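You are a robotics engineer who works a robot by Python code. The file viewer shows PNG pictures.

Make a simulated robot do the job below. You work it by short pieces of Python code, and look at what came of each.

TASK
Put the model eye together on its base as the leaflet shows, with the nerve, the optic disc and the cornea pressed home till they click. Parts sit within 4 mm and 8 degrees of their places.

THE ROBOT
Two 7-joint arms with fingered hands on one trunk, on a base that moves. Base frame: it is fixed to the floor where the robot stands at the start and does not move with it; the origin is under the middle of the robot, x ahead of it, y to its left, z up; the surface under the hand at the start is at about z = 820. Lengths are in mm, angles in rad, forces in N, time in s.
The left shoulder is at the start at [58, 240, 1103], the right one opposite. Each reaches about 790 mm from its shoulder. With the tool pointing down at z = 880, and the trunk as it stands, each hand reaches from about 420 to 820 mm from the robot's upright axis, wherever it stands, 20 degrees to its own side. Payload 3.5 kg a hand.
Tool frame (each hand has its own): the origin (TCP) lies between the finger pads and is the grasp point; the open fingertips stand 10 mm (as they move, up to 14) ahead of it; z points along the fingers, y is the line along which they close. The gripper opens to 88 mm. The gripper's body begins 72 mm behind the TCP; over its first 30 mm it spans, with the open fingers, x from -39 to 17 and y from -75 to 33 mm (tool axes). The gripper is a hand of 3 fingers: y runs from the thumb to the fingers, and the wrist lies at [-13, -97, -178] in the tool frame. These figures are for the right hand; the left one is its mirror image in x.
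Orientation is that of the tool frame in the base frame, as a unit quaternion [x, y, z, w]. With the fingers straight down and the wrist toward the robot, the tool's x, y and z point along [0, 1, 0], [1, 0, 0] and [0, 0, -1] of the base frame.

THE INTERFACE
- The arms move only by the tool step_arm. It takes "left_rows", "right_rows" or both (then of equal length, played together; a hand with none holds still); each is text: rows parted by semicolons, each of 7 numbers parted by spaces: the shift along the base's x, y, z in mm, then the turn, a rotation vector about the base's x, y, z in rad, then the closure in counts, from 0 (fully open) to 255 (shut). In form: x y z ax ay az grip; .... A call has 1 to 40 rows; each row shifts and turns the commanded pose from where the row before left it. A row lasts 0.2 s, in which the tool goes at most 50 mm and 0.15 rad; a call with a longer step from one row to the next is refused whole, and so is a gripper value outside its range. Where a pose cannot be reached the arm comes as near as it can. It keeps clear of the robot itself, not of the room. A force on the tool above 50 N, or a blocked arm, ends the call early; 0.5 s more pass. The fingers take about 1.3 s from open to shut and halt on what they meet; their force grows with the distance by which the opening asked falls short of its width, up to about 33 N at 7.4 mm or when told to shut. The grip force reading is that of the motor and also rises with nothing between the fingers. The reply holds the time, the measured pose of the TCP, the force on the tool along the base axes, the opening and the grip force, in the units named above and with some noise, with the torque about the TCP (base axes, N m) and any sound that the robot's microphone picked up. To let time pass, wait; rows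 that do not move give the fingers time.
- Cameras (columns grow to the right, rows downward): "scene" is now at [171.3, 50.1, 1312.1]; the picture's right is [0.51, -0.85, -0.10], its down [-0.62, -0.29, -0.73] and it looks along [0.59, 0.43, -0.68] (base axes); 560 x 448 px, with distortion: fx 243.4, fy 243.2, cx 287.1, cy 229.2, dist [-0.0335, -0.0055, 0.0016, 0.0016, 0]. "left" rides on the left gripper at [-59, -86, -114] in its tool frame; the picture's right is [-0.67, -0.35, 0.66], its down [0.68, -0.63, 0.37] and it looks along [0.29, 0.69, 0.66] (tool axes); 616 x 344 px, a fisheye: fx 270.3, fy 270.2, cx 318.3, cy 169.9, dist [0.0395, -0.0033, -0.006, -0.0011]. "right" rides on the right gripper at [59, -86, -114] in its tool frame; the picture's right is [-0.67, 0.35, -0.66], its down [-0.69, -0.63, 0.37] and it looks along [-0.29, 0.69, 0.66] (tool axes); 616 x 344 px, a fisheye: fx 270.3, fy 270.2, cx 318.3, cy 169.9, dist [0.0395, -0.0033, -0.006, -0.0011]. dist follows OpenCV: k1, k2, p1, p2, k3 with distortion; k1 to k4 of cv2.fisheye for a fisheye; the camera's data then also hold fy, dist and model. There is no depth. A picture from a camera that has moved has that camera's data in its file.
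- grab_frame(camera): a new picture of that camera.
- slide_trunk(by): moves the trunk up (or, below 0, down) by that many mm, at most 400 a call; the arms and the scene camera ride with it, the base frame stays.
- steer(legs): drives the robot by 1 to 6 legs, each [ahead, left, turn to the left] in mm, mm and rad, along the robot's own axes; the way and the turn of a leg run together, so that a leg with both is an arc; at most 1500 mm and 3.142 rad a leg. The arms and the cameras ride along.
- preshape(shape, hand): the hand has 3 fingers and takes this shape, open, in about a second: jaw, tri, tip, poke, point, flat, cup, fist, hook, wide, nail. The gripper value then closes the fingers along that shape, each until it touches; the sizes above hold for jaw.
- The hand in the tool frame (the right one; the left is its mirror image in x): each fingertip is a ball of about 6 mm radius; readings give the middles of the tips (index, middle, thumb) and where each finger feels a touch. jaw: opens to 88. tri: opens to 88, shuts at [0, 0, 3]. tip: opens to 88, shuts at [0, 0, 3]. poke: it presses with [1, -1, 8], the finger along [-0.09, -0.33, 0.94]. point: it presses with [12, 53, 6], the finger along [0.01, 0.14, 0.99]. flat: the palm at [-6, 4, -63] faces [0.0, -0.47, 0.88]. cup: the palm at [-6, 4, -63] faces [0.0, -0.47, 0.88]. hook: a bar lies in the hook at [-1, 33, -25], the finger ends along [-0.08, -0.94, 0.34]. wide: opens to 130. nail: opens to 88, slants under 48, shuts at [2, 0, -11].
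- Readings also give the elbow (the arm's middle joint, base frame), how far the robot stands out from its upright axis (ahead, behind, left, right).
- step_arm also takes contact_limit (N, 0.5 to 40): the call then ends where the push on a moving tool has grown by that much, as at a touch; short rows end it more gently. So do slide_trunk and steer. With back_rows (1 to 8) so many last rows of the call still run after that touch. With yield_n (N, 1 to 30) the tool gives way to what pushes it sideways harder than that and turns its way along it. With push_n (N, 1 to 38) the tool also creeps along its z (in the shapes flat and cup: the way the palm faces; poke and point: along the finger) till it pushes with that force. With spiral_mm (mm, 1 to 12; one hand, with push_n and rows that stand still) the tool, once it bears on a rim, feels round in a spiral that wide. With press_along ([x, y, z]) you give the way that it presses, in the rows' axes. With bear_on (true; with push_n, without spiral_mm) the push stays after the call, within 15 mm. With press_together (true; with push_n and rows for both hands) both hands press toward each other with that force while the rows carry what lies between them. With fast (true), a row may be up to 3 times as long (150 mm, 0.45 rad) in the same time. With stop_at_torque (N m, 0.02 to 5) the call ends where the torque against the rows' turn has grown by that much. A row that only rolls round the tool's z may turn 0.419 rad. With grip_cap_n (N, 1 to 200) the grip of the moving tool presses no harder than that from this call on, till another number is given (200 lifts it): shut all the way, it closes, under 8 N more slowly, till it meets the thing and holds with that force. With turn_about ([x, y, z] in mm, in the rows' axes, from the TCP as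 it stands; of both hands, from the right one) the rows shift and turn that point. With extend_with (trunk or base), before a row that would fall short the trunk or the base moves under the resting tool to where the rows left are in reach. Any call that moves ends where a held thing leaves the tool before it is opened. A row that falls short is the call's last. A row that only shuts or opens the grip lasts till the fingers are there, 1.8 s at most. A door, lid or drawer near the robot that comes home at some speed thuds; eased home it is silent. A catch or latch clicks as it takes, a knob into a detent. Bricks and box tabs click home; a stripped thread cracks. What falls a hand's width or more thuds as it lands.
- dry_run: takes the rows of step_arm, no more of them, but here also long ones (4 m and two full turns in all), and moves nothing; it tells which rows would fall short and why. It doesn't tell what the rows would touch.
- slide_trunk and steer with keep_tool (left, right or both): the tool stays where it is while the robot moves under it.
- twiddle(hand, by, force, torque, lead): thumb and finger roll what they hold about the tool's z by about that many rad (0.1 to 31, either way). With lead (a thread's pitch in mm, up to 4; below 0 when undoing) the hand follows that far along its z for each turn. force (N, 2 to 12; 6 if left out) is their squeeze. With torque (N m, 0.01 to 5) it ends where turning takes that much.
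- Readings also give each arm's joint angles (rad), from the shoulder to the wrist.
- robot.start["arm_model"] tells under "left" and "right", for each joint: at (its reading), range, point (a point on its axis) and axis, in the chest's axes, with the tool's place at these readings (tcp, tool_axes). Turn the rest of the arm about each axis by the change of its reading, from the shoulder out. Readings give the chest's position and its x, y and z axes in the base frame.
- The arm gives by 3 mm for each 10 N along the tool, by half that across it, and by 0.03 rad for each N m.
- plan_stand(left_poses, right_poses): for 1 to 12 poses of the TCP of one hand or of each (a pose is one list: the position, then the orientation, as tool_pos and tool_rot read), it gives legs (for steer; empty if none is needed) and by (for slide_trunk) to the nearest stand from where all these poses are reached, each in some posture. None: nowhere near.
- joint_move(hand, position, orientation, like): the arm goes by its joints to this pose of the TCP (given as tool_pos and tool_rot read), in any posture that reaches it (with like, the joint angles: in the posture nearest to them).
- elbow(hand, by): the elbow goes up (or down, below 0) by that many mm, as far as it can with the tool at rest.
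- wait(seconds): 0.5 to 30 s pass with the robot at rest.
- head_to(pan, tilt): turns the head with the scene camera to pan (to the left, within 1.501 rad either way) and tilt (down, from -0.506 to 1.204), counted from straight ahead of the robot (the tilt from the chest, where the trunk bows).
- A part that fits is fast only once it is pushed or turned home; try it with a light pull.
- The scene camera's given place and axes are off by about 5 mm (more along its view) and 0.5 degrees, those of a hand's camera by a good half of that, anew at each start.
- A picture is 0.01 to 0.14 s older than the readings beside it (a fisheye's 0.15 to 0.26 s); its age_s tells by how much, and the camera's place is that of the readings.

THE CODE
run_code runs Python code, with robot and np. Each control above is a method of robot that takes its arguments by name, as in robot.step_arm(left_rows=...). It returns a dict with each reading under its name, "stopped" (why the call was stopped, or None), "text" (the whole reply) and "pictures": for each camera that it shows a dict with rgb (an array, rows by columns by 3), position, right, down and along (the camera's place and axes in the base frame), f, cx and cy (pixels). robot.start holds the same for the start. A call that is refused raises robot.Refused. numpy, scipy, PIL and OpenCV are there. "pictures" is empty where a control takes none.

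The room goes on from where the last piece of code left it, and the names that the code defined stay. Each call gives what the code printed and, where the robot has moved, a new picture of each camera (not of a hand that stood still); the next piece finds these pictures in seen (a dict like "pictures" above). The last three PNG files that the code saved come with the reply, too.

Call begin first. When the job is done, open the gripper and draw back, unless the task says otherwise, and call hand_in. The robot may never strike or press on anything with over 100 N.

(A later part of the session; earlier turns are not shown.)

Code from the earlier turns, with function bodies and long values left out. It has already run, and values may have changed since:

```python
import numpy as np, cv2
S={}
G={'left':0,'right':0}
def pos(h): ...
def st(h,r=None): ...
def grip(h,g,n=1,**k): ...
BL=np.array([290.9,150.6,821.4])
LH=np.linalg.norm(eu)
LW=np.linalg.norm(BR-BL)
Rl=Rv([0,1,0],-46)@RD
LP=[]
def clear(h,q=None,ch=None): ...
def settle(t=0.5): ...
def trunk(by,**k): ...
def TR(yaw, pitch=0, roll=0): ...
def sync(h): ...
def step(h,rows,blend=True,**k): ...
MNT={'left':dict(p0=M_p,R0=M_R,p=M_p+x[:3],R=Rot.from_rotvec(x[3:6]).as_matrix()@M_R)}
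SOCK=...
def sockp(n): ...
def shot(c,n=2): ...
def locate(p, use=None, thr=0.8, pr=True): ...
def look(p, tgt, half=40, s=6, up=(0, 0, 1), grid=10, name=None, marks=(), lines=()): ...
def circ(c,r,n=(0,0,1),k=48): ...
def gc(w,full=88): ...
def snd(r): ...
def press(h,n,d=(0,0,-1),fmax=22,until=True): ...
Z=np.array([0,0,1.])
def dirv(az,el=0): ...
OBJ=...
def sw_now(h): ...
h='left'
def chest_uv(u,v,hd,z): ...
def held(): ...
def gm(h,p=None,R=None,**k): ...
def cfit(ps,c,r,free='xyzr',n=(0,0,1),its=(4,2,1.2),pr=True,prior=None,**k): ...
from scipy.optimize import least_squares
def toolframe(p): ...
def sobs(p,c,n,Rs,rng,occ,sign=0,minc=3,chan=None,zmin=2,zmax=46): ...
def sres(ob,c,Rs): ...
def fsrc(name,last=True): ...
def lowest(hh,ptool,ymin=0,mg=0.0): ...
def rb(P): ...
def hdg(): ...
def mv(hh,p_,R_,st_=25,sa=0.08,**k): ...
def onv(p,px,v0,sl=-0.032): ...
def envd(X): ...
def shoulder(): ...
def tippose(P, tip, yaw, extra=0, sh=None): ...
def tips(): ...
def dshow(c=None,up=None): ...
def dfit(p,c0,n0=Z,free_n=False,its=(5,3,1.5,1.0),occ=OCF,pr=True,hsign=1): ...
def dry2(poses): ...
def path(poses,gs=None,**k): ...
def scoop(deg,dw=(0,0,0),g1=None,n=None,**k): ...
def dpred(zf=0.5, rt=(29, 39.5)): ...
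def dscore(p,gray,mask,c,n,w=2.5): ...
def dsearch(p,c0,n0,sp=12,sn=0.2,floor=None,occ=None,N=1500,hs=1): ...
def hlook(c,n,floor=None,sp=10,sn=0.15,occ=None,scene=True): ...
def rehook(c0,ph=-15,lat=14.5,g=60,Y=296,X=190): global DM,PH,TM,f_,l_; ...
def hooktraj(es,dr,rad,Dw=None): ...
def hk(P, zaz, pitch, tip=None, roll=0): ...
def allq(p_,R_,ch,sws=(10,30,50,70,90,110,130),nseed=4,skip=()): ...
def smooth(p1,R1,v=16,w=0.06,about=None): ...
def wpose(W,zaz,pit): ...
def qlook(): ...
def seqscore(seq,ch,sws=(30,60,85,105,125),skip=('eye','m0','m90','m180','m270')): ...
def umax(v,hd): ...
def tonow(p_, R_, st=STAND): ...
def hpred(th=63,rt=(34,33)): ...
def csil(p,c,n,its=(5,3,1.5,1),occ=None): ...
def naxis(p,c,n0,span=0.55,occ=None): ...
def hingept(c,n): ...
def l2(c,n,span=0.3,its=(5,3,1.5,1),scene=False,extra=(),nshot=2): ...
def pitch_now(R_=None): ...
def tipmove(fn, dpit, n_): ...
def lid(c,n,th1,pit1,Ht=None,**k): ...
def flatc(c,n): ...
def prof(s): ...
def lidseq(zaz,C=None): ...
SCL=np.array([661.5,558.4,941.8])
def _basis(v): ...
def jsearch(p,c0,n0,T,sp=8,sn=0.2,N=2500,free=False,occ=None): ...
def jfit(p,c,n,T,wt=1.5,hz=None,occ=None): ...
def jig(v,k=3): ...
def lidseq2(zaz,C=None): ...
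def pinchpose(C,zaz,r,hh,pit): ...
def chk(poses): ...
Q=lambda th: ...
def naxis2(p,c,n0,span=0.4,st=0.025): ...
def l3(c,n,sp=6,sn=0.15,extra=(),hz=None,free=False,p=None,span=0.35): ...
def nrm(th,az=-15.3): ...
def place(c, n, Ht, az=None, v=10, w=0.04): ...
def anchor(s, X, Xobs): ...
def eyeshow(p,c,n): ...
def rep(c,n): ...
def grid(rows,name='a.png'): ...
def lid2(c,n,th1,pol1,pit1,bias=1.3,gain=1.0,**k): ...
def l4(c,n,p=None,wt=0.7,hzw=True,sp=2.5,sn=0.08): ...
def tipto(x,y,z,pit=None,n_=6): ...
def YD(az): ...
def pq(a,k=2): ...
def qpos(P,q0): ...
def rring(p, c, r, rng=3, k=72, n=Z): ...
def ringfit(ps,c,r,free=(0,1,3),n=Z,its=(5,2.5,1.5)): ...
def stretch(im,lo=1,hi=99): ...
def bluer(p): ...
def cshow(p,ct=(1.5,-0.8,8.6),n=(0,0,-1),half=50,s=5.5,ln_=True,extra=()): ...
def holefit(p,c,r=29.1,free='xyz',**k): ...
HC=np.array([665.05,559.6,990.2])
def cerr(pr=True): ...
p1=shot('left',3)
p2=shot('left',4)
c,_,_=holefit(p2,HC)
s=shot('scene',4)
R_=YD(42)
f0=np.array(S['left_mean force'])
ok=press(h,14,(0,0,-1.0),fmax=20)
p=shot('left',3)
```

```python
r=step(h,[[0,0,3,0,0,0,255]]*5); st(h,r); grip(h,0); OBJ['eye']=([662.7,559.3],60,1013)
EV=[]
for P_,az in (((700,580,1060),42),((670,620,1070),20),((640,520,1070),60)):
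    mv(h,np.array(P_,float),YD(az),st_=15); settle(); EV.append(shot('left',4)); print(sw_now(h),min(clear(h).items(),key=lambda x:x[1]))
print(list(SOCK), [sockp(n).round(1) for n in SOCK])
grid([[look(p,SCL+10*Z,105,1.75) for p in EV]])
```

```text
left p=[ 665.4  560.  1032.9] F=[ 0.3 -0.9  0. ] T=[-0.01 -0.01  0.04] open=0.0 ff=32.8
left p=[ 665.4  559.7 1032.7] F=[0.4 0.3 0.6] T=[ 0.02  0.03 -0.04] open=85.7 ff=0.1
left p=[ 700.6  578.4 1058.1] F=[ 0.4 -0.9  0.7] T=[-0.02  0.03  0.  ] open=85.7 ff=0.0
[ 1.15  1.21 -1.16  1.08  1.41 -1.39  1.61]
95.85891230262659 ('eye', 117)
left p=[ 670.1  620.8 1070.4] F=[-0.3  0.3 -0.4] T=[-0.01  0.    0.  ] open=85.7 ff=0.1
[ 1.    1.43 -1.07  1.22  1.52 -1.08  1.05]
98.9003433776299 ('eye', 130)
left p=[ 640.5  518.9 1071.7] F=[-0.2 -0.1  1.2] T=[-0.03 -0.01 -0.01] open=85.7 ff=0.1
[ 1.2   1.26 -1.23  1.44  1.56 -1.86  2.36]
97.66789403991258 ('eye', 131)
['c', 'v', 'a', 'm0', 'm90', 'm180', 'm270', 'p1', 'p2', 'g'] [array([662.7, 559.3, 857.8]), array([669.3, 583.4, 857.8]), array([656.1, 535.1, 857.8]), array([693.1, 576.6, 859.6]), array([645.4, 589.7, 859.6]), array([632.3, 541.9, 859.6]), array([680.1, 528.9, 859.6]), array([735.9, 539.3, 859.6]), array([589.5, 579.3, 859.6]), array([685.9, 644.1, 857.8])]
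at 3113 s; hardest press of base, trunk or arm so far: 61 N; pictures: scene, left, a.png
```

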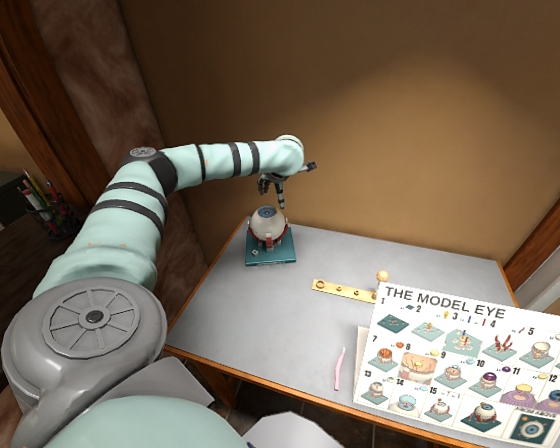

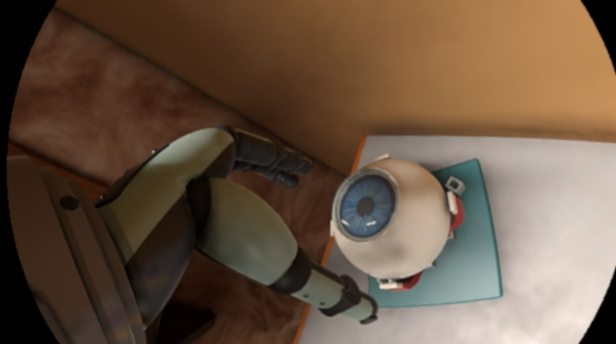

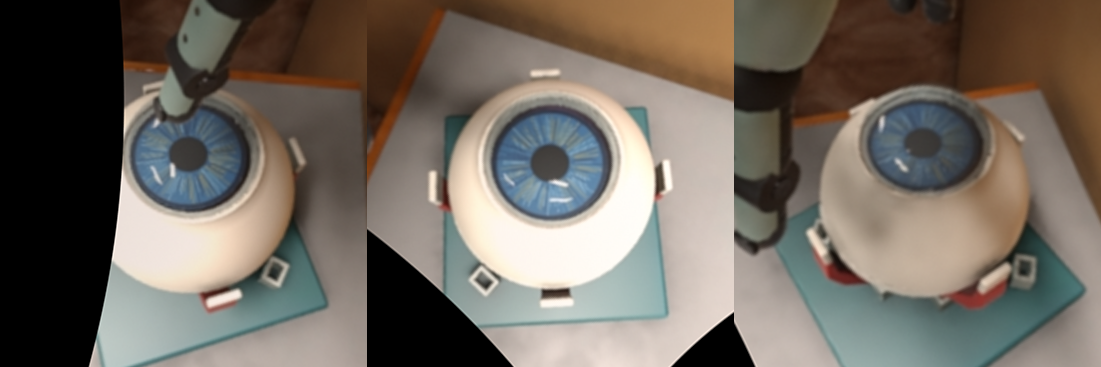

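```python
print(fsrc('findsock'))
def eyemeas(p,pr=True):
    q=locate(p,use=['p1','p2','g'],pr=pr)
    ch_,rh,_=cfit([q],np.array([664.5,559.5,989.5]),29.1,'xyr',its=(3,2,1.2),sign=1,k=90,pr=False)
    cp,rp,_=cfit([q],np.array([662.7,559.3,989.5]),9.0,'xyr',its=(3.5,2,1.2),sign=1,k=60,pr=False)
    print('  hole',ch_[:2]-[662.7,559.3],'%.2f'%rh,'pupil',cp[:2]-[662.7,559.3],'%.2f'%rp,'hole-pupil',(ch_-cp)[:2])
    return q,ch_,cp,rp
ims=[]
for p in EV:
    q,ch_,cp,rp=eyemeas(p); ims.append(look(q,ch_,46,4,lines=[circ(ch_,29.1),circ(cp,rp)]))
grid([ims])
```

```text
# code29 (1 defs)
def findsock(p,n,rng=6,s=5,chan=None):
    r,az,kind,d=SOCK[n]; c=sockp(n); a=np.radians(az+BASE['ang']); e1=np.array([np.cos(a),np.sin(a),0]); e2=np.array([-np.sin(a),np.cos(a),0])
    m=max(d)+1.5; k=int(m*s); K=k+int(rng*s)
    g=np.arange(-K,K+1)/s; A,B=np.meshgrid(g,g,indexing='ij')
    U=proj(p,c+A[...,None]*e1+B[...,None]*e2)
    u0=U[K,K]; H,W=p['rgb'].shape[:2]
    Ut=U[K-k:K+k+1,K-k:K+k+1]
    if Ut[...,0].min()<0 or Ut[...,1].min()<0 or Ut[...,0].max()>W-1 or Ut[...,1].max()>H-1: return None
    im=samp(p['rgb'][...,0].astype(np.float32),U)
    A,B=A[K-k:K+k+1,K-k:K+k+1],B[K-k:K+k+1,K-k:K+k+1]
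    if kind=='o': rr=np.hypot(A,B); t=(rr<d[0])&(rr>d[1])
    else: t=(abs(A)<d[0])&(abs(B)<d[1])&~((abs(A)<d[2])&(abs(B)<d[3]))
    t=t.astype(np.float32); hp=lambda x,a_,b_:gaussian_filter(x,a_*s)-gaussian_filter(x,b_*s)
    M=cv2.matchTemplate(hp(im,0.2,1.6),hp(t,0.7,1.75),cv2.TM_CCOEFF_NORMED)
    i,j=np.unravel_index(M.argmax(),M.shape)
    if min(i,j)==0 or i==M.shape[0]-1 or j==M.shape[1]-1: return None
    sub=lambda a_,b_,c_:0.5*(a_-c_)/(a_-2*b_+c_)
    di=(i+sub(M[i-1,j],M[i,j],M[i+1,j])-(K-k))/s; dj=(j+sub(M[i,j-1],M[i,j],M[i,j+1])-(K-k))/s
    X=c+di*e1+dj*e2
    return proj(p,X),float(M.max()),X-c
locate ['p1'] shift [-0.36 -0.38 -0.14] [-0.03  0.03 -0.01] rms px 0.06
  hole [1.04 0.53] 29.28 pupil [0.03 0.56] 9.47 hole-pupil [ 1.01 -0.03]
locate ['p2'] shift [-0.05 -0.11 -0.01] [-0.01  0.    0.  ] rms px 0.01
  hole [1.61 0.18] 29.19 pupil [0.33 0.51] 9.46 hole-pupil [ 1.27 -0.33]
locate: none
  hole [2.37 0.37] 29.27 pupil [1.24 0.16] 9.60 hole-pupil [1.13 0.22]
at 3113 s; hardest press of base, trunk or arm so far: 61 N; pictures: a.png
```

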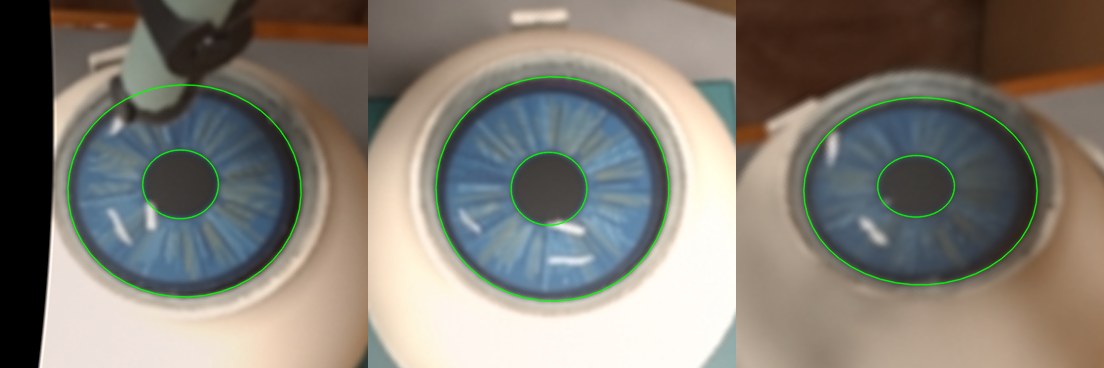

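```python
ch=(np.array(S['chest position']),np.array(S['chest axes']).T)
GL=np.array([591.5,159,937.]); GS=sockp('g')
for az in (-30,-15,0,15):
    print(az); pq(allq(GL+[0,0,3],YD(az),ch,sws=(50,70,90,105),skip=('gland',)),2); pq(allq(GS+[0,0,96],YD(az),ch,sws=(70,90,105)),2)
s=shot('scene',4); grid([[look(s,GL-45*Z,75,3.6),look(s,np.array([350,197,830.]),75,3.6)]])
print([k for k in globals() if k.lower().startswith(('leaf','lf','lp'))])
```

```text
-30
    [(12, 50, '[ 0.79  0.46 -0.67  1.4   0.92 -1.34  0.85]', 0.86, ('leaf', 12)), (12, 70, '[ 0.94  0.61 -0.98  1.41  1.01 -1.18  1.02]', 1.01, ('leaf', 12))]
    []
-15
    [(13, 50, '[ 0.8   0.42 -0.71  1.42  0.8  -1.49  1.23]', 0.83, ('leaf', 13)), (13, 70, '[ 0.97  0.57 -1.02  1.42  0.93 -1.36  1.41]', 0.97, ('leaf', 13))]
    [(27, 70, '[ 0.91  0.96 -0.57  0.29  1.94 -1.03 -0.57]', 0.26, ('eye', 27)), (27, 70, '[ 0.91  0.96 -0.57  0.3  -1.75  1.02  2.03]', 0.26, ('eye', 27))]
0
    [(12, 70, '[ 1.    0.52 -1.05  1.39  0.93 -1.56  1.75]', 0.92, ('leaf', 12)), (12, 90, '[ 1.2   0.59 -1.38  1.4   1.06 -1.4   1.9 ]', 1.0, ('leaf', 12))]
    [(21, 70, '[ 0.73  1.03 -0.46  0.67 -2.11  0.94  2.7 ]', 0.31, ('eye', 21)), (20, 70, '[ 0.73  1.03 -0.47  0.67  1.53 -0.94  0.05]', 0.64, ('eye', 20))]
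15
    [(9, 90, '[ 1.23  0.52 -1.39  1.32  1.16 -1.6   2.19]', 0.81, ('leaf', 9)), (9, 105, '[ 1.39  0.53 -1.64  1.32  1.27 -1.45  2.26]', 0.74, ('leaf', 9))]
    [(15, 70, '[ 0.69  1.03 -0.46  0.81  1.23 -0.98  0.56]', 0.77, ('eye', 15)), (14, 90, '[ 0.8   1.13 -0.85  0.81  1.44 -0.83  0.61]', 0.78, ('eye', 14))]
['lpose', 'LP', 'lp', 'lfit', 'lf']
at 3113 s; hardest press of base, trunk or arm so far: 61 N; pictures: scene, a.png
```

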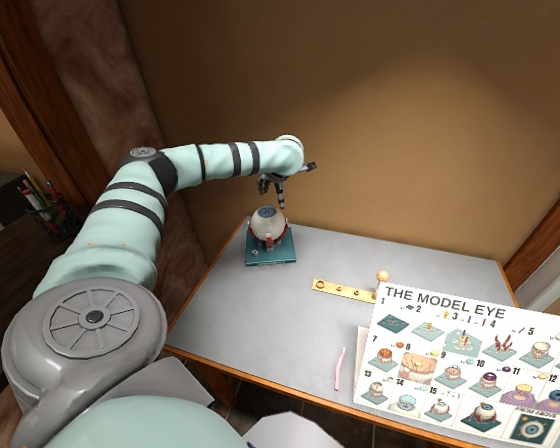

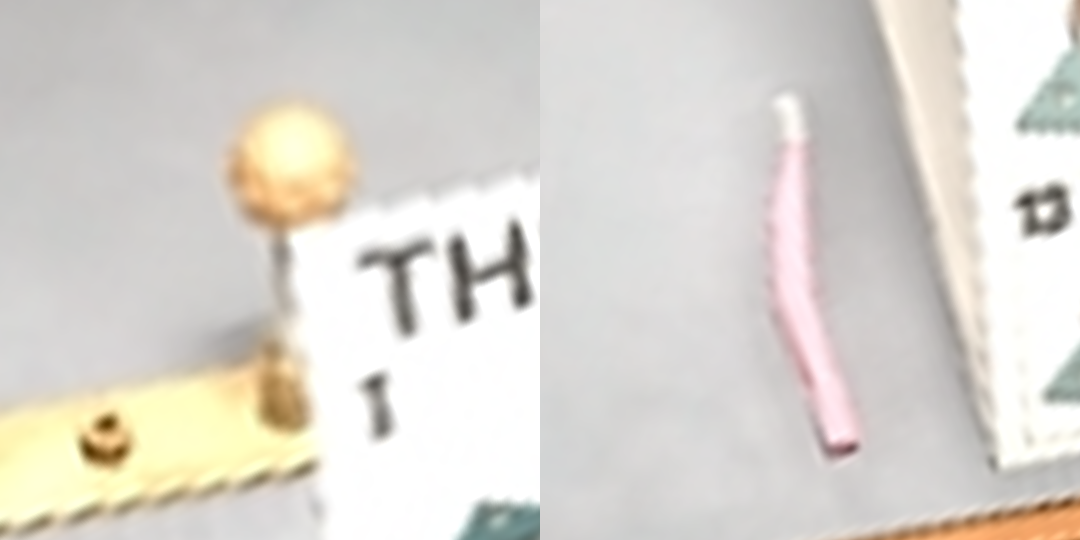

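```python
print(fsrc('_envd2')); print(LP, LW, LH)
for pit,rol in ((10,-10),(15,-20),(25,-15)):
    for az in (-20,0):
        print(pit,rol,az); pq(allq(GL+[0,0,3],TR(az,pit,rol),ch,sws=(70,95),skip=('gland',)),1); pq(allq(GS+[0,0,96],TR(az,pit,rol),ch,sws=(70,95)),1)
```

```text
,  997.3]), 'right_R': array([[ 0.  ,  0.7 ,  0.72],
       [ 1.  , -0.  , -0.  ],
       [-0.  ,  0.72, -0.7 ]])}), (207, 168, {'position': array([ 257.4,  -65.4, 1014.7]), 'right': array([-0.23, -0.67,  0.71]), 'down': array([-0.17, -0.69, -0.71]), 'along': array([ 0.96, -0.28,  0.04]), 'f': 270.3, 'cx': 318.3, 'cy': 169.9, 'fy': 270.2, 'dist': array([ 0.04, -0.  , -0.01, -0.  ]), 'model': 'fisheye', 'age_s': 0.166, 'rgb': array([[[0, 1, 2],
        [0, 0, 0],
        [1, 0, 1],
        ...,
        [3, 1, 2],
        [1, 0, 0],
        [0, 0, 0]],

       [[0, 0, 1],
        [0, 0, 0],
        [0, 0, 0],
        ...,
        [1, 1, 1],
        [0, 0, 0],
        [2, 1, 1]],

       [[0, 0, 0],
        [0, 0, 0],
        [0, 0, 0],
        ...,
        [0, 0, 0],
        [0, 0, 0],
        [1, 0, 1]],

       ...,

       [[1, 0, 0],
        [0, 0, 0],
        [0, 1, 0],
        ...,
        [1, 1, 1],
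        [0, 0, 1],
        [1, 0, 2]],

       [[0, 0, 0],
        [0, 0, 0],
        [0, 0, 0],
        ...,
        [0, 0, 0],
        [0, 0, 0],
        [0, 0, 0]],

       [[1, 1, 1],
        [0, 0, 0],
        [0, 0, 0],
        ...,
        [1, 0, 0],
        [0, 0, 0],
        [0, 0, 0]]], shape=(344, 616, 3), dtype=uint8), 'left_p': array([  40. ,  449.3, 1150.2]), 'left_R': array([[ 0.,  1., -0.],
       [ 1., -0., -0.],
       [-0., -0., -1.]]), 'right_p': array([ 400.7, -121.4,  997.1]), 'right_R': array([[-0.01,  0.7 ,  0.72],
       [ 1.  ,  0.  ,  0.  ],
       [ 0.  ,  0.72, -0.7 ]])}), (75, 168, {'position': array([ 236.4,   61.1, 1016.6]), 'right': array([-0.23, -0.67,  0.71]), 'down': array([-0.17, -0.69, -0.71]), 'along': array([ 0.96, -0.28,  0.04]), 'f': 270.3, 'cx': 318.3, 'cy': 169.9, 'fy': 270.2, 'dist': array([ 0.04, -0.  , -0.01, -0.  ]), 'model': 'fisheye', 'age_s': 0.175, 'rgb': array([[[0, 0, 0],
        [0, 0, 0],
        [0, 0, 0],
        ...,
        [0, 0, 1],
        [0, 0, 1],
        [0, 0, 0]],

       [[0, 0, 0],
        [0, 0, 0],
        [1, 0, 0],
        ...,
        [0, 1, 1],
        [0, 0, 0],
        [0, 0, 0]],

       [[1, 0, 0],
        [0, 0, 0],
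        [0, 0, 0],
        ...,
        [1, 1, 1],
        [0, 0, 0],
        [1, 0, 0]],

       ...,

       [[1, 1, 0],
        [0, 0, 0],
        [0, 0, 0],
        ...,
        [1, 1, 1],
        [0, 0, 0],
        [0, 0, 0]],

       [[0, 0, 0],
        [1, 0, 0],
        [0, 0, 0],
        ...,
        [0, 0, 0],
        [0, 0, 0],
        [0, 0, 0]],

       [[1, 0, 0],
        [1, 0, 0],
        [1, 0, 0],
        ...,
        [0, 0, 1],
        [0, 0, 0],
        [0, 1, 0]]], shape=(344, 616, 3), dtype=uint8), 'left_p': array([  40.2,  449.2, 1150. ]), 'left_R': array([[ 0.,  1., -0.],
       [ 1., -0., -0.],
       [-0., -0., -1.]]), 'right_p': array([377.5,   5. , 999.7]), 'right_R': array([[-0.  ,  0.7 ,  0.72],
       [ 1.  ,  0.  ,  0.  ],
       [ 0.  ,  0.72, -0.7 ]])}), (75, 250, {'position': array([196.4,  56.8, 939.8]), 'right': array([-0.24, -0.67,  0.7 ]), 'down': array([-0.17, -0.68, -0.71]), 'along': array([ 0.96, -0.29,  0.05]), 'f': 270.3, 'cx': 318.3, 'cy': 169.9, 'fy': 270.2, 'dist': array([ 0.04, -0.  , -0.01, -0.  ]), 'model': 'fisheye', 'age_s': 0.165, 'rgb': array([[[0, 0, 0],
        [0, 0, 0],
        [0, 0, 0],
        ...,
        [1, 0, 0],
        [0, 0, 0],
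        [1, 2, 2]],

       [[0, 0, 0],
        [0, 0, 0],
        [0, 0, 0],
        ...,
        [0, 0, 0],
        [1, 0, 0],
        [0, 0, 0]],

       [[0, 0, 0],
        [0, 0, 0],
        [0, 0, 0],
        ...,
        [0, 0, 0],
        [1, 0, 0],
        [0, 0, 0]],

       ...,

       [[0, 0, 0],
        [0, 0, 0],
        [0, 0, 0],
        ...,
        [0, 0, 0],
        [0, 0, 0],
        [0, 0, 0]],

       [[2, 0, 1],
        [0, 0, 1],
        [0, 0, 0],
        ...,
        [0, 0, 0],
        [0, 0, 0],
        [0, 0, 0]],

       [[1, 0, 1],
        [0, 0, 0],
        [1, 2, 2],
        ...,
        [1, 0, 0],
        [0, 0, 0],
        [0, 0, 0]]], shape=(344, 616, 3), dtype=uint8), 'left_p': array([  40.1,  449.8, 1149.8]), 'left_R': array([[ 0.,  1., -0.],
       [ 1., -0., -0.],
       [-0., -0., -1.]]), 'right_p': array([338.6,  -0.4, 924.3]), 'right_R': array([[ 0.  ,  0.69,  0.73],
       [ 1.  , -0.  , -0.  ],
       [ 0.  ,  0.73, -0.69]])}), (215, 250, {'position': array([216. , -83. , 943.1]), 'right': array([-0.23, -0.67,  0.71]), 'down': array([-0.18, -0.69, -0.71]), 'along': array([ 0.96, -0.29,  0.04]), 'f': 270.3, 'cx': 318.3, 'cy': 169.9, 'fy': 270.2, 'dist': array([ 0.04, -0.  , -0.01, -0.  ]), 'model': 'fisheye', 'age_s': 0.156, 'rgb': array([[[0, 1, 0],
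        [0, 1, 0],
        [0, 0, 0],
        ...,
        [0, 0, 0],
        [0, 0, 0],
        [0, 1, 0]],

       [[0, 1, 0],
        [0, 1, 0],
        [0, 0, 0],
        ...,
        [2, 1, 1],
        [1, 0, 0],
        [0, 0, 0]],

       [[0, 0, 0],
        [0, 0, 0],
        [0, 0, 0],
        ...,
        [1, 0, 1],
        [0, 0, 0],
        [1, 1, 0]],

       ...,

       [[0, 0, 0],
        [0, 1, 1],
        [0, 0, 0],
        ...,
        [1, 1, 0],
        [0, 0, 0],
        [0, 0, 0]],

       [[0, 1, 1],
        [0, 0, 0],
        [0, 0, 0],
        ...,
        [0, 1, 0],
        [0, 1, 0],
        [1, 1, 1]],

       [[0, 1, 1],
        [0, 0, 0],
        [0, 0, 0],
        ...,
        [1, 2, 0],
        [0, 0, 0],
        [0, 1, 0]]], shape=(344, 616, 3), dtype=uint8), 'left_p': array([  40.1,  449.2, 1150.1]), 'left_R': array([[ 0.,  1., -0.],
       [ 1., -0., -0.],
       [-0., -0., -1.]]), 'right_p': array([ 357.6, -141.8,  925.4]), 'right_R': array([[ 0.  ,  0.7 ,  0.72],
       [ 1.  , -0.  , -0.  ],
       [ 0.  ,  0.72, -0.7 ]])}), (355, 250, {'position': array([ 244.5, -221.1,  943.2]), 'right': array([-0.23, -0.67,  0.71]), 'down': array([-0.17, -0.69, -0.7 ]), 'along': array([ 0.96, -0.28,  0.04]), 'f': 270.3, 'cx': 318.3, 'cy': 169.9, 'fy': 270.2, 'dist': array([ 0.04, -0.  , -0.01, -0.  ]), 'model': 'fisheye', 'age_s': 0.181, 'rgb': array([[[0, 0, 0],
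        [1, 1, 0],
        [0, 0, 0],
        ...,
        [0, 1, 1],
        [0, 1, 1],
        [1, 1, 0]],

       [[0, 0, 0],
        [0, 0, 0],
        [0, 1, 0],
        ...,
        [0, 0, 0],
        [0, 1, 1],
        [1, 1, 1]],

       [[0, 0, 0],
        [0, 0, 0],
        [1, 1, 0],
        ...,
        [0, 0, 0],
        [0, 0, 0],
        [0, 0, 0]],

       ...,

       [[0, 0, 0],
        [0, 0, 0],
        [0, 0, 0],
        ...,
        [0, 0, 0],
        [0, 0, 1],
        [0, 0, 1]],

       [[0, 0, 1],
        [0, 0, 0],
        [0, 0, 0],
        ...,
        [0, 0, 1],
        [0, 0, 0],
        [0, 0, 1]],

       [[0, 0, 1],
        [0, 0, 0],
        [0, 0, 0],
        ...,
        [0, 0, 0],
        [0, 0, 1],
        [0, 0, 0]]], shape=(344, 616, 3), dtype=uint8), 'left_p': array([  40. ,  448.9, 1150.2]), 'left_R': array([[ 0.,  1., -0.],
       [ 1., -0., -0.],
       [-0., -0., -1.]]), 'right_p': array([ 387.4, -276.7,  923.9]), 'right_R': array([[-0.01,  0.7 ,  0.72],
       [ 1.  ,  0.  ,  0.  ],
       [ 0.  ,  0.72, -0.7 ]])})] 425.26840936048853 305.22802225295237
10 -10 -20
    [(9, 70, '[ 0.84  0.67 -0.98  1.53  0.73 -1.    1.32]', 0.98, ('leaf', 9))]
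    []
10 -10 0
    [(-9, 70, '[ 0.89  0.6  -1.05  1.55  0.64 -1.36  1.87]', 0.97, ('leaf', -9))]
    [(29, 70, '[ 0.6   1.04 -0.37  0.7   1.81 -0.77 -0.22]', 0.67, ('eye', 29))]
15 -20 -20
    [(14, 70, '[ 0.76  0.71 -0.94  1.53  0.65 -0.71  1.27]', 0.98, ('leaf', 14))]
    []
15 -20 0
    [(6, 70, '[ 0.8   0.66 -1.04  1.6   0.41 -1.12  1.93]', 0.91, ('leaf', 6))]
    [(41, 70, '[ 0.66  1.01 -0.39  0.47  2.3  -0.85 -0.59]', 0.44, ('eye', 41))]
25 -15 -20
    [(9, 70, '[ 0.71  0.7  -0.98  1.59  0.22 -0.71  1.54]', 0.93, ('leaf', 9))]
    []
25 -15 0
    [(-3, 70, '[ 0.78  0.62 -1.1   1.61  0.19 -1.24  2.05]', 0.9, ('leaf', -3))]
    [(36, 70, '[ 0.45  1.02 -0.27  0.76  2.25 -0.56 -0.74]', 0.61, ('eye', 36))]
at 3113 s; hardest press of base, trunk or arm so far: 61 N; pictures: none, as the robot has not moved
```

```python
print(BL,Rl)
for a_,b_ in ((0,0),(0,1),(1,1)): print([ (BL+Rl@np.array([a_*LW,s_*b_*LH,0])).round() for s_ in (1,-1)])
def qb_(P,R_,sws,skip=(),b=-1):
    a=[o for o in allq(P,R_,ch,sws=sws,skip=skip) if o[2][5]*b>0]; return a
for az in (-100,-80,-60,-45):
  for pit,rol in ((0,0),(0,15)):
    print(az,pit,rol); pq(qb_(GL+[0,0,3],TR(az,pit,rol),(50,70,95),skip=('gland',)),1)
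for az in (-10,0,10,25):
  for pit,rol in ((0,0),(0,-15),(10,0)):
    print('g',az,pit,rol); pq(qb_(GS+[0,0,96],TR(az,pit,rol),(70,95)),1)
```

```text
[290.9 150.6 821.4] [[ 0.    0.69  0.72]
 [ 1.    0.    0.  ]
 [ 0.    0.72 -0.69]]
[array([291., 151., 821.]), array([291., 151., 821.])]
[array([ 503.,  151., 1041.]), array([ 79., 151., 602.])]
[array([ 503.,  576., 1041.]), array([ 79., 576., 602.])]
-100 0 0
    [(80, 50, '[ 1.03  0.38 -0.6   0.74  1.89 -1.55 -0.82]', 0.71, ('leaf', 112))]
-100 0 15
    [(80, 50, '[ 0.86  0.47 -0.6   1.13  1.65 -1.32 -0.82]', 0.87, ('leaf', 101))]
-80 0 0
    [(73, 50, '[ 0.9   0.45 -0.6   1.05  1.64 -1.35 -0.41]', 0.85, ('leaf', 73))]
-80 0 15
    [(58, 50, '[ 0.79  0.49 -0.62  1.31  1.31 -1.2  -0.35]', 0.89, ('leaf', 58))]
-60 0 0
    [(36, 50, '[ 0.82  0.48 -0.61  1.25  1.33 -1.24  0.07]', 0.88, ('leaf', 36))]
-60 0 15
    [(18, 50, '[ 0.77  0.47 -0.66  1.42  0.99 -1.24  0.19]', 0.87, ('leaf', 18))]
-45 0 0
    [(18, 50, '[ 0.79  0.48 -0.64  1.35  1.1  -1.25  0.46]', 0.88, ('leaf', 18))]
-45 0 15
    [(6, 50, '[ 0.78  0.44 -0.7   1.44  0.82 -1.35  0.58]', 0.84, ('leaf', 6))]
g -10 0 0
    [(25, 70, '[ 0.81  1.   -0.51  0.5   1.77 -0.98 -0.33]', 0.46, ('eye', 25))]
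g -10 0 -15
    []
g -10 10 0
    [(24, 70, '[ 0.6   1.05 -0.37  0.74  1.74 -0.78 -0.35]', 0.71, ('eye', 24))]
g 0 0 0
    [(20, 70, '[ 0.73  1.03 -0.47  0.67  1.53 -0.94  0.05]', 0.64, ('eye', 20))]
g 0 0 -15
    []
g 0 10 0
    [(17, 70, '[ 0.54  1.05 -0.35  0.89  1.39 -0.73  0.09]', 0.85, ('eye', 17))]
g 10 0 0
    [(16, 70, '[ 0.7   1.03 -0.45  0.77  1.32 -0.95  0.4 ]', 0.74, ('eye', 16))]
g 10 0 -15
    [(30, 70, '[ 0.74  1.02 -0.46  0.54  1.77 -0.92  0.07]', 0.51, ('eye', 30))]
g 10 10 0
    [(10, 70, '[ 0.52  1.05 -0.35  0.98  1.09 -0.77  0.52]', 0.94, ('eye', 10))]
g 25 0 0
    [(11, 70, '[ 0.7   1.02 -0.47  0.84  1.09 -1.05  0.86]', 0.81, ('eye', 11))]
g 25 0 -15
    [(21, 70, '[ 0.62  1.05 -0.4   0.8   1.36 -0.89  0.67]', 0.77, ('eye', 21))]
g 25 10 0
    [(2, 70, '[ 0.54  1.03 -0.39  1.04  0.82 -0.95  1.05]', 1.01, ('eye', 2))]
at 3113 s; hardest press of base, trunk or arm so far: 61 N; pictures: none, as the robot has not moved
```

```python
def vis(cam,X):
    t=np.linspace(0,1,60)[:,None]; P=cam+(X-cam)*t; d1=(np.linalg.norm(P-[662.7,559.3,941.8],axis=1)-60).min()
    d2=1e9
    for k in range(4):
        a=29.7+90*k
        for z,r in ((955,67),(940,67),(920,64),(900,55),(880,42),(860,35)):
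            for s_ in(-6,6): d2=min(d2,np.linalg.norm(P-([662.7,559.3,z]+r*dirv(a)+s_*dirv(a+90)),axis=1).min()-4)
    return int(d1),int(d2)
for cz in (1272,1200):
  ch=chest_uv(38.8,175.5,-21.9,cz)
  for pit,rol in ((5,-12),(8,-20)):
    for az in (-5,10):
        R_=TR(az,pit,rol); P_=GS+[0,0,96]; print(cz,pit,rol,az,'vis',vis(P_+R_@MNT[h]['p'],GS),vis(P_+[0,0,25]+R_@MNT[h]['p'],GS)); pq(qb_(P_,R_,(70,90)),1)
    print('  pick'); pq(qb_(GL+[0,0,3],TR(-75,pit,rol),(60,80),skip=('gland',)),1)
```

```text
1272 5 -12 -5 vis (14, 8) (15, 11)
    []
1272 5 -12 10 vis (3, 7) (5, 11)
    [(25, 70, '[ 0.64  1.05 -0.39  0.72  1.61 -0.81  0.16]', 0.69, ('eye', 25))]
  pick
    [(80, 60, '[ 0.99  0.49 -0.74  0.86  2.   -1.28 -0.48]', 0.82, ('leaf', 92))]
1272 8 -20 -5 vis (22, 14) (21, 17)
    []
1272 8 -20 10 vis (11, 5) (12, 10)
    [(34, 70, '[ 0.62  1.04 -0.37  0.64  1.89 -0.77 -0.08]', 0.61, ('eye', 34))]
  pick
    [(71, 60, '[ 1.06  0.43 -0.74  0.59  2.24 -1.4  -0.6 ]', 0.55, ('leaf', 112))]
1200 5 -12 -5 vis (14, 8) (15, 11)
    [(35, 70, '[ 0.68  1.2  -0.3   0.8   1.93 -1.09 -0.07]', 0.76, ('eye', 35))]
1200 5 -12 10 vis (3, 7) (5, 11)
    [(25, 70, '[ 0.55  1.21 -0.21  1.04  1.56 -1.    0.43]', 1.0, ('eye', 25))]
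  pick
    [(80, 60, '[ 1.03  0.65 -0.68  1.2   1.98 -1.38 -0.18]', 0.88, ('leaf', 92))]
1200 8 -20 -5 vis (22, 14) (21, 17)
    [(44, 70, '[ 0.71  1.18 -0.32  0.66  2.18 -1.12 -0.23]', 0.62, ('eye', 44))]
1200 8 -20 10 vis (11, 5) (12, 10)
    [(34, 70, '[ 0.5   1.2  -0.17  0.99  1.75 -0.91  0.26]', 0.95, ('eye', 34))]
  pick
    [(80, 60, '[ 1.06  0.62 -0.68  1.05  2.17 -1.43 -0.26]', 0.69, ('leaf', 112))]
at 3113 s; hardest press of base, trunk or arm so far: 61 N; pictures: none, as the robot has not moved
```

```python
mv(h,np.array([590,420,1140.]),YD(20)); print(sw_now(h),min(clear(h).items(),key=lambda x:x[1]))
trunk(-72); sync(h); print(pos(h),sw_now(h),min(clear(h).items(),key=lambda x:x[1]))
ch=(np.array(S['chest position']),np.array(S['chest axes']).T)
RG=lambda az:TR(az,6,-17)
gm(h,np.array([590,300,1050.]),RG(-35)); print(sw_now(h),min(clear(h).items(),key=lambda x:x[1]))
gm(h,np.array([590,215,1000.]),RG(-70)); settle(); GV=[shot('left',3)]; print(sw_now(h),min(clear(h).items(),key=lambda x:x[1]))
grid([[look(GV[0],GL-45*Z,75,4)]])
```

```text
left p=[ 588.7  422.2 1140.1] F=[0.7 0.6 0.4] T=[-0.03  0.01  0.01] open=85.7 ff=0.0
[ 1.22  1.41 -1.08  1.88  1.57 -1.69  1.89]
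94.33645359140155 ('ledge', 209)
trunk None [9.5, 180.4, 1202.1] [0.0824, -0.0185, 0.9964] [-278.0, 177.0]
[ 589.5  421.6 1068.2] 92.03420354085073 ('ledge', 137)
err 2.5 mm 0.4 deg q [ 0.94  1.29 -0.72  1.77  1.82 -1.02  0.6 ] sw 83 ('ledge', 100) left p=[ 591.1  298.  1049. ] F=[ 0.3 -0.2 -0.5] T=[ 0.01  0.01 -0.01] open=85.7 ff=0.2
82.58359009955319 ('ledge', 100)
err 2.1 mm 0.2 deg q [ 1.06  0.88 -0.74  1.32  2.22 -1.37 -0.09] sw 70 ('leaf', 135) left p=[589.3 213.2 999.2] F=[-0.5  0.1 -0.1] T=[ 0.02 -0.01  0.01] open=85.7 ff=0.0
69.80580827002446 ('leaf', 135)
at 3127 s; hardest press of base, trunk or arm so far: 61 N; pictures: scene, right, left, a.png
```

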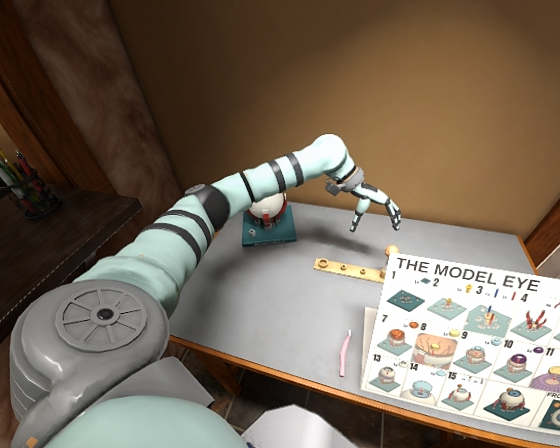

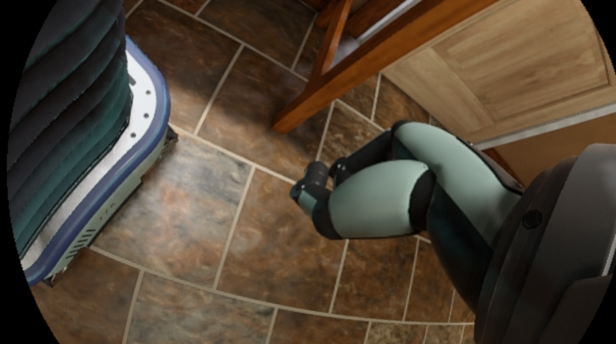

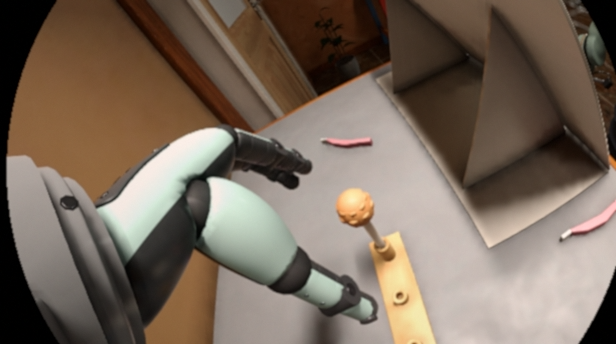

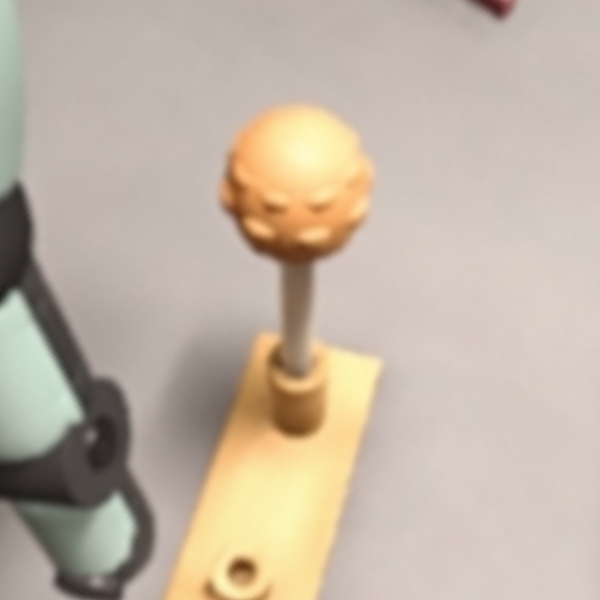

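```python
print(fsrc('sobs')); print(fsrc('sres')); print(fsrc('rod')); 
gm(h,np.array([610,165,990.]),RG(-80)); settle(); GV.append(shot('left',3)); print(sw_now(h),min(clear(h).items(),key=lambda x:x[1]))
grid([[look(p,GL-35*Z,(45,70),4,lines=[np.array([GL+[0,0,25],GL-[0,0,110]]),circ(GL,17.5,(GL-p['position'])/np.linalg.norm(GL-p['position']))]) for p in GV]])
```

```text
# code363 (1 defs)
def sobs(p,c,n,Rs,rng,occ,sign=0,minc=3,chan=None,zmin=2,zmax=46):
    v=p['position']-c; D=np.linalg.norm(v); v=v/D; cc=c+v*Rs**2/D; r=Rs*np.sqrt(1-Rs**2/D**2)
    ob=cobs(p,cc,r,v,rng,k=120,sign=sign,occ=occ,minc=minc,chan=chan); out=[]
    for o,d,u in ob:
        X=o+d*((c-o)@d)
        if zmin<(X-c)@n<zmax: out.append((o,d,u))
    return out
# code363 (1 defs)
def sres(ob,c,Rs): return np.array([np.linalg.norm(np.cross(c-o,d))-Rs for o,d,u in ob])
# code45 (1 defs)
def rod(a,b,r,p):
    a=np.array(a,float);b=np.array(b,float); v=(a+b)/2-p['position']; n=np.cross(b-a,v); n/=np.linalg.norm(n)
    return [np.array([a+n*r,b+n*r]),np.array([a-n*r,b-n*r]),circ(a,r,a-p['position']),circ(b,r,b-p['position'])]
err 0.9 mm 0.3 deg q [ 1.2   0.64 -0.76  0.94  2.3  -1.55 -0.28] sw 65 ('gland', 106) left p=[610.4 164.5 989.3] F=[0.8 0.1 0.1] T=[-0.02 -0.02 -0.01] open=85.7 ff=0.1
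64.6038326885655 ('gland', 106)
at 3129 s; hardest press of base, trunk or arm so far: 61 N; pictures: scene, left, a.png
```

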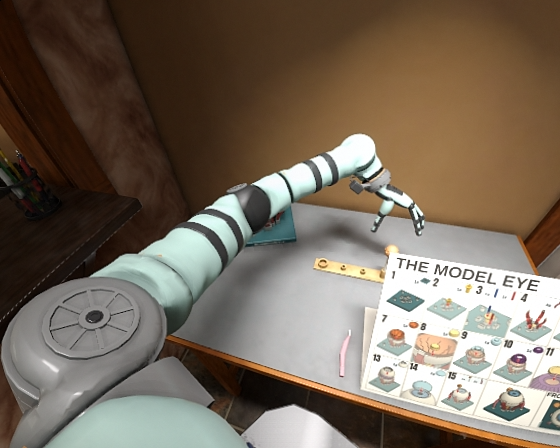

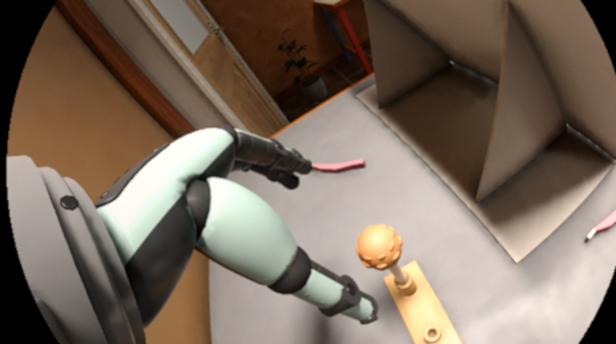

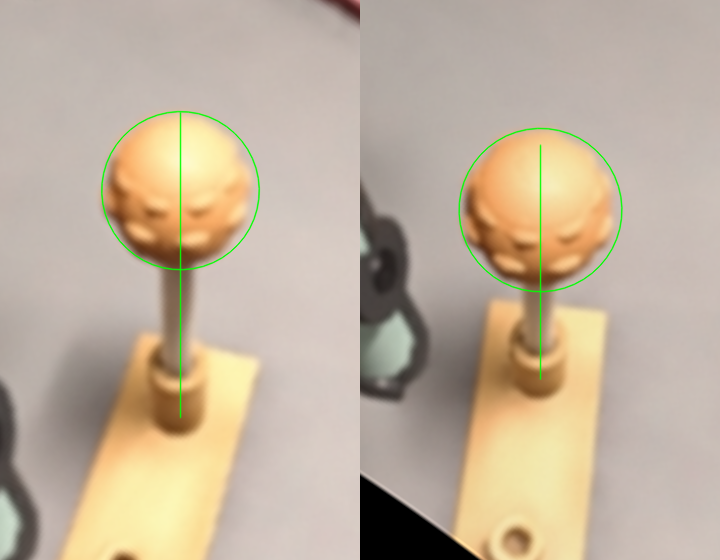

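```python
orange=lambda a:255*(a[...,0]-a[...,2])/(a[...,0]+a[...,2]+20)
def ballfit(ps,c,r=16.5,free=(0,1,2,3),occ=None,its=(4,2,1.5),zmin=-9,n=Z,prior=None):
    x=np.r_[c,r].astype(float); free=list(free); x0=x.copy()
    for rng in its:
        ob=sum([sobs(p,x[:3],n,x[3],rng,occ,sign=-1,minc=4,chan=orange,zmin=zmin,zmax=99) for p in ps],[])
        def f(y):
            z=x.copy(); z[free]=y; r_=sres(ob,z[:3],z[3])/0.4
            return r_ if prior is None else np.r_[r_,(y-x0[free])/prior]
        x[free]=least_squares(f,x[free],loss='cauchy').x
    print('ball',x,len(ob),'med %.2f'%np.median(abs(sres(ob,x[:3],x[3])))); return x[:3],x[3]
GL,rb_=ballfit(GV,GL)
R_=RG(-72); GCt=np.array([1.8,0,2.5])
grip(h,gc(62))
gm(h,GL-R_@GCt-35*R_[:,2],R_); settle(); GV.append(shot('left',3)); GL,rb_=ballfit(GV,GL); c_,_=ballfit(GV[-1:],GL,rb_,free=(0,1,2),prior=1.0); T0,Rt=toolframe(GV[-1]); print((c_-T0)@Rt,(GL-T0)@Rt,min(clear(h).items(),key=lambda x:x[1]))
grid([[look(p,GL-35*Z,(45,70),4,lines=[np.array([GL+[0,0,25],GL-[0,0,110]]),circ(GL,rb_,(GL-p['position'])/np.linalg.norm(GL-p['position']))]) for p in GV]])
```

```text
ball [591.94 159.03 938.05  16.01] 223 med 0.39
left p=[610.6 164.2 989.1] F=[ 0.4 -0.1 -0.4] T=[ 0.02 -0.02 -0.02] open=62.1 ff=0.1
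err 1.7 mm 0.4 deg q [ 1.11  0.72 -0.78  1.17  2.15 -1.35 -0.14] sw 67 ('gland', 92) left p=[598.  166.1 973.8] F=[0.3 0.1 0.1] T=[-0.02 -0.01 -0.03] open=62.6 ff=0.0
ball [591.6  160.29 939.55  15.76] 335 med 0.43
ball [591.78 161.41 939.72  15.76] 120 med 0.30
[ 1.59 -1.65 35.2 ] [ 1.16 -0.66 35.61] ('gland', 90)
at 3132 s; hardest press of base, trunk or arm so far: 61 N; pictures: scene, left, a.png
```

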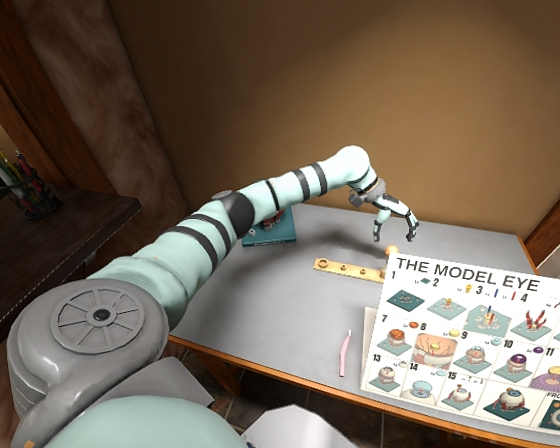

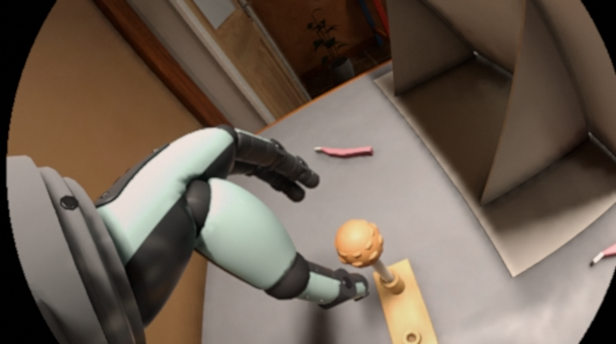

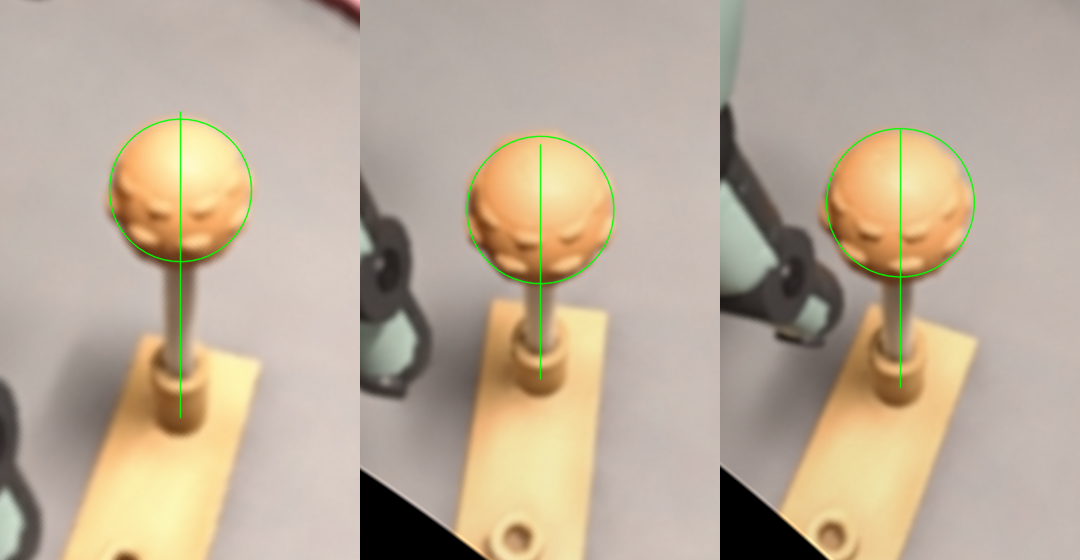

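```python
GL=np.array([591.7,159.8,938.0]); GCt=np.array([1.8,0,1.8])
mv(h,GL-R_@GCt,R_,st_=7,contact_limit=4); settle(); p=shot('left',3); T0,Rt=toolframe(p)
OCC_G=np.array([[0,150],[100,205],[170,135],[235,122],[300,155],[325,180],[305,203],[270,190],[296,248],[368,275],[368,302],[300,307],[270,298],[200,255],[150,344],[0,344]],np.float32)
c_,r_=ballfit([p],GL,16,free=(0,1,3),occ=OCC_G); print((c_-T0)@Rt,(GL-T0)@Rt)
e=(c_-(T0+Rt@GCt)); print(e)
grid([[look(p,GL-25*Z,(55,70),4,lines=[np.array([GL+[0,0,25],GL-[0,0,110]]),circ(c_,r_,(GL-p['position'])/np.linalg.norm(GL-p['position']))])]])
```

```text
left p=[591.1 157.6 938.8] F=[ 0.2  0.  -0.4] T=[ 0.03  0.01 -0.01] open=62.6 ff=0.1
[ 1.06  0.68 -0.79  1.15  2.11 -1.3  -0.2 ]
ball [590.82 159.83 938.    15.94] 92 med 0.20
[ 0.35 -1.62  0.47] [ 1.15 -1.33  0.25]
[-1.49  1.4   1.53]
at 3135 s; hardest press of base, trunk or arm so far: 61 N; pictures: scene, left, a.png
```

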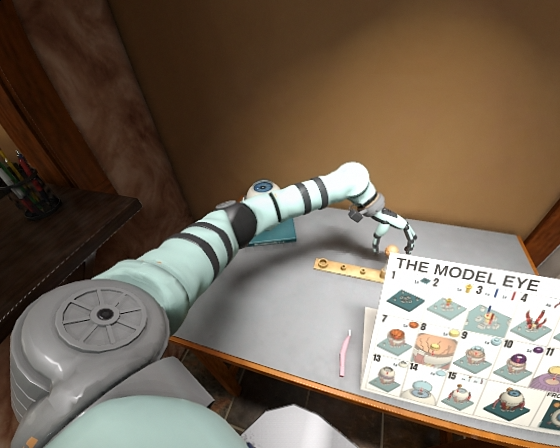

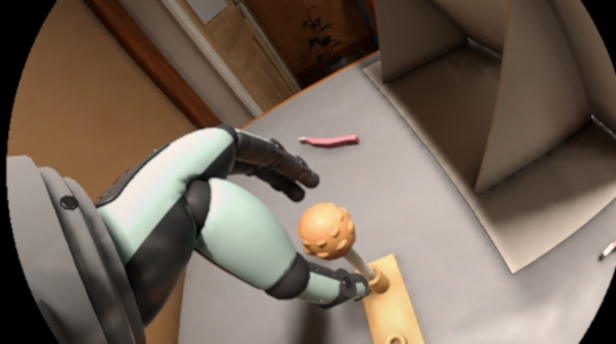

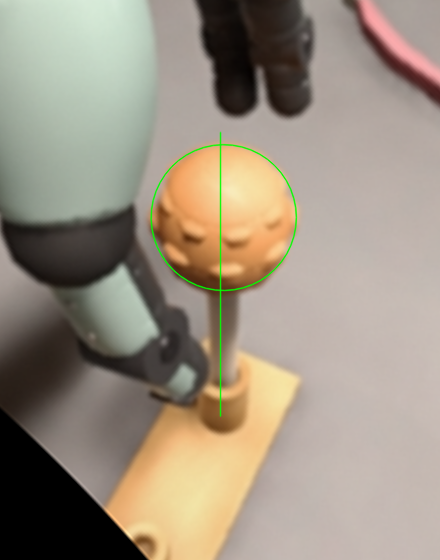

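```python
d=Rt@np.array([-1.2,-1.0,-1.7]); step(h,[list(d)+[0,0,0,G[h]]]); settle()
grip(h,gc(42)); r=grip(h,255,grip_cap_n=10); settle(); print(S['left_fingertips'],S['left_touch'],S['left_mean force'],S['left_opening'],pos(h))
pg0=shot('left',3); grid([[look(pg0,GL-25*Z,(55,70),4,lines=[np.array([GL+[0,0,25],GL-[0,0,110]])])]])
```

```text
left p=[589.8 159.5 940.7] F=[ 1.  -0.7  0.1] T=[ 0.02 -0.03  0.01] open=40.1 ff=0.0
left p=[589.9 159.2 940.8] F=[-1.2 -0.8  0.4] T=[ 0.01 -0.01  0.  ] open=24.8 ff=6.7
[[-5.0, 14.9, 2.2], [9.3, 16.7, 4.3], [-1.0, -20.2, 2.6]] [[-4.4, 11.1, 3.2], [8.9, 12.9, 5.0], [0.8, -16.3, 3.7]] [0.21, -0.24, 1.73] 22.1 [590.3 159.5 941. ]
at 3140 s; hardest press of base, trunk or arm so far: 61 N; pictures: scene, left, a.png
```

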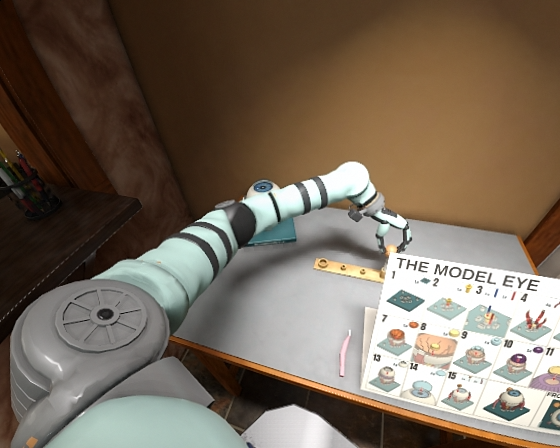

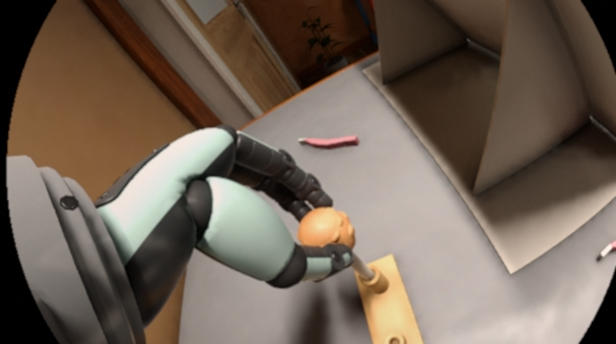

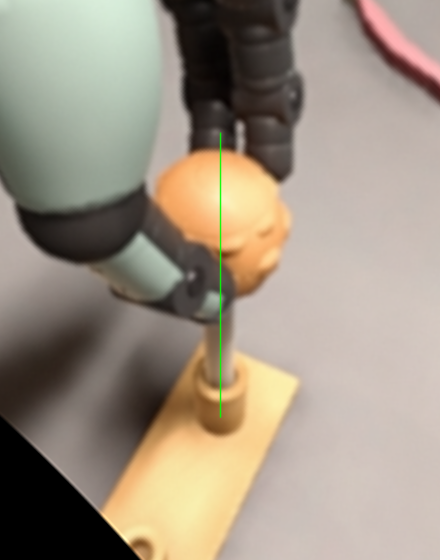

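```python
r=step(h,[[0,0,2.5,0,0,0,255]]*6,contact_limit=5); st(h,r); settle(); print(S['left_touch'],S['left_mean force'],S['left_opening'],pos(h))
pg1=shot('left',3)
r=step(h,[[0,0,3,0,0,0,255]]*10,contact_limit=5); st(h,r); settle(); print(S['left_touch'],S['left_mean force'],S['left_opening'],pos(h))
pg2=shot('left',3); s=shot('scene',3)
grid([[look(p,pos(h)-55*Z,(45,70),4,lines=[np.array([GL+[0,0,55],GL-[0,0,110]])]) for p in (pg1,pg2,s)]])
```

```text
left p=[590.9 159.4 955.4] F=[ 0.2  0.5 -0.4] T=[ 0.02  0.02 -0.01] open=22.0 ff=7.8
[[-4.0, 11.4, 2.7], [8.6, 13.2, 5.3], [-0.7, -15.1, 4.2]] [0.04, -0.16, -0.07] 22.7 [591.  159.6 955.4]
left p=[589.4 159.6 985.8] F=[0.3 0.1 0.3] T=[-0.01 -0.01 -0.01] open=22.7 ff=7.4
[[-4.3, 11.2, 2.6], [8.7, 12.8, 6.0], [0.2, -15.0, 3.9]] [-0.1, 0.25, -0.11] 22.7 [589.5 159.5 985.7]
at 3146 s; hardest press of base, trunk or arm so far: 61 N; pictures: scene, left, a.png
```

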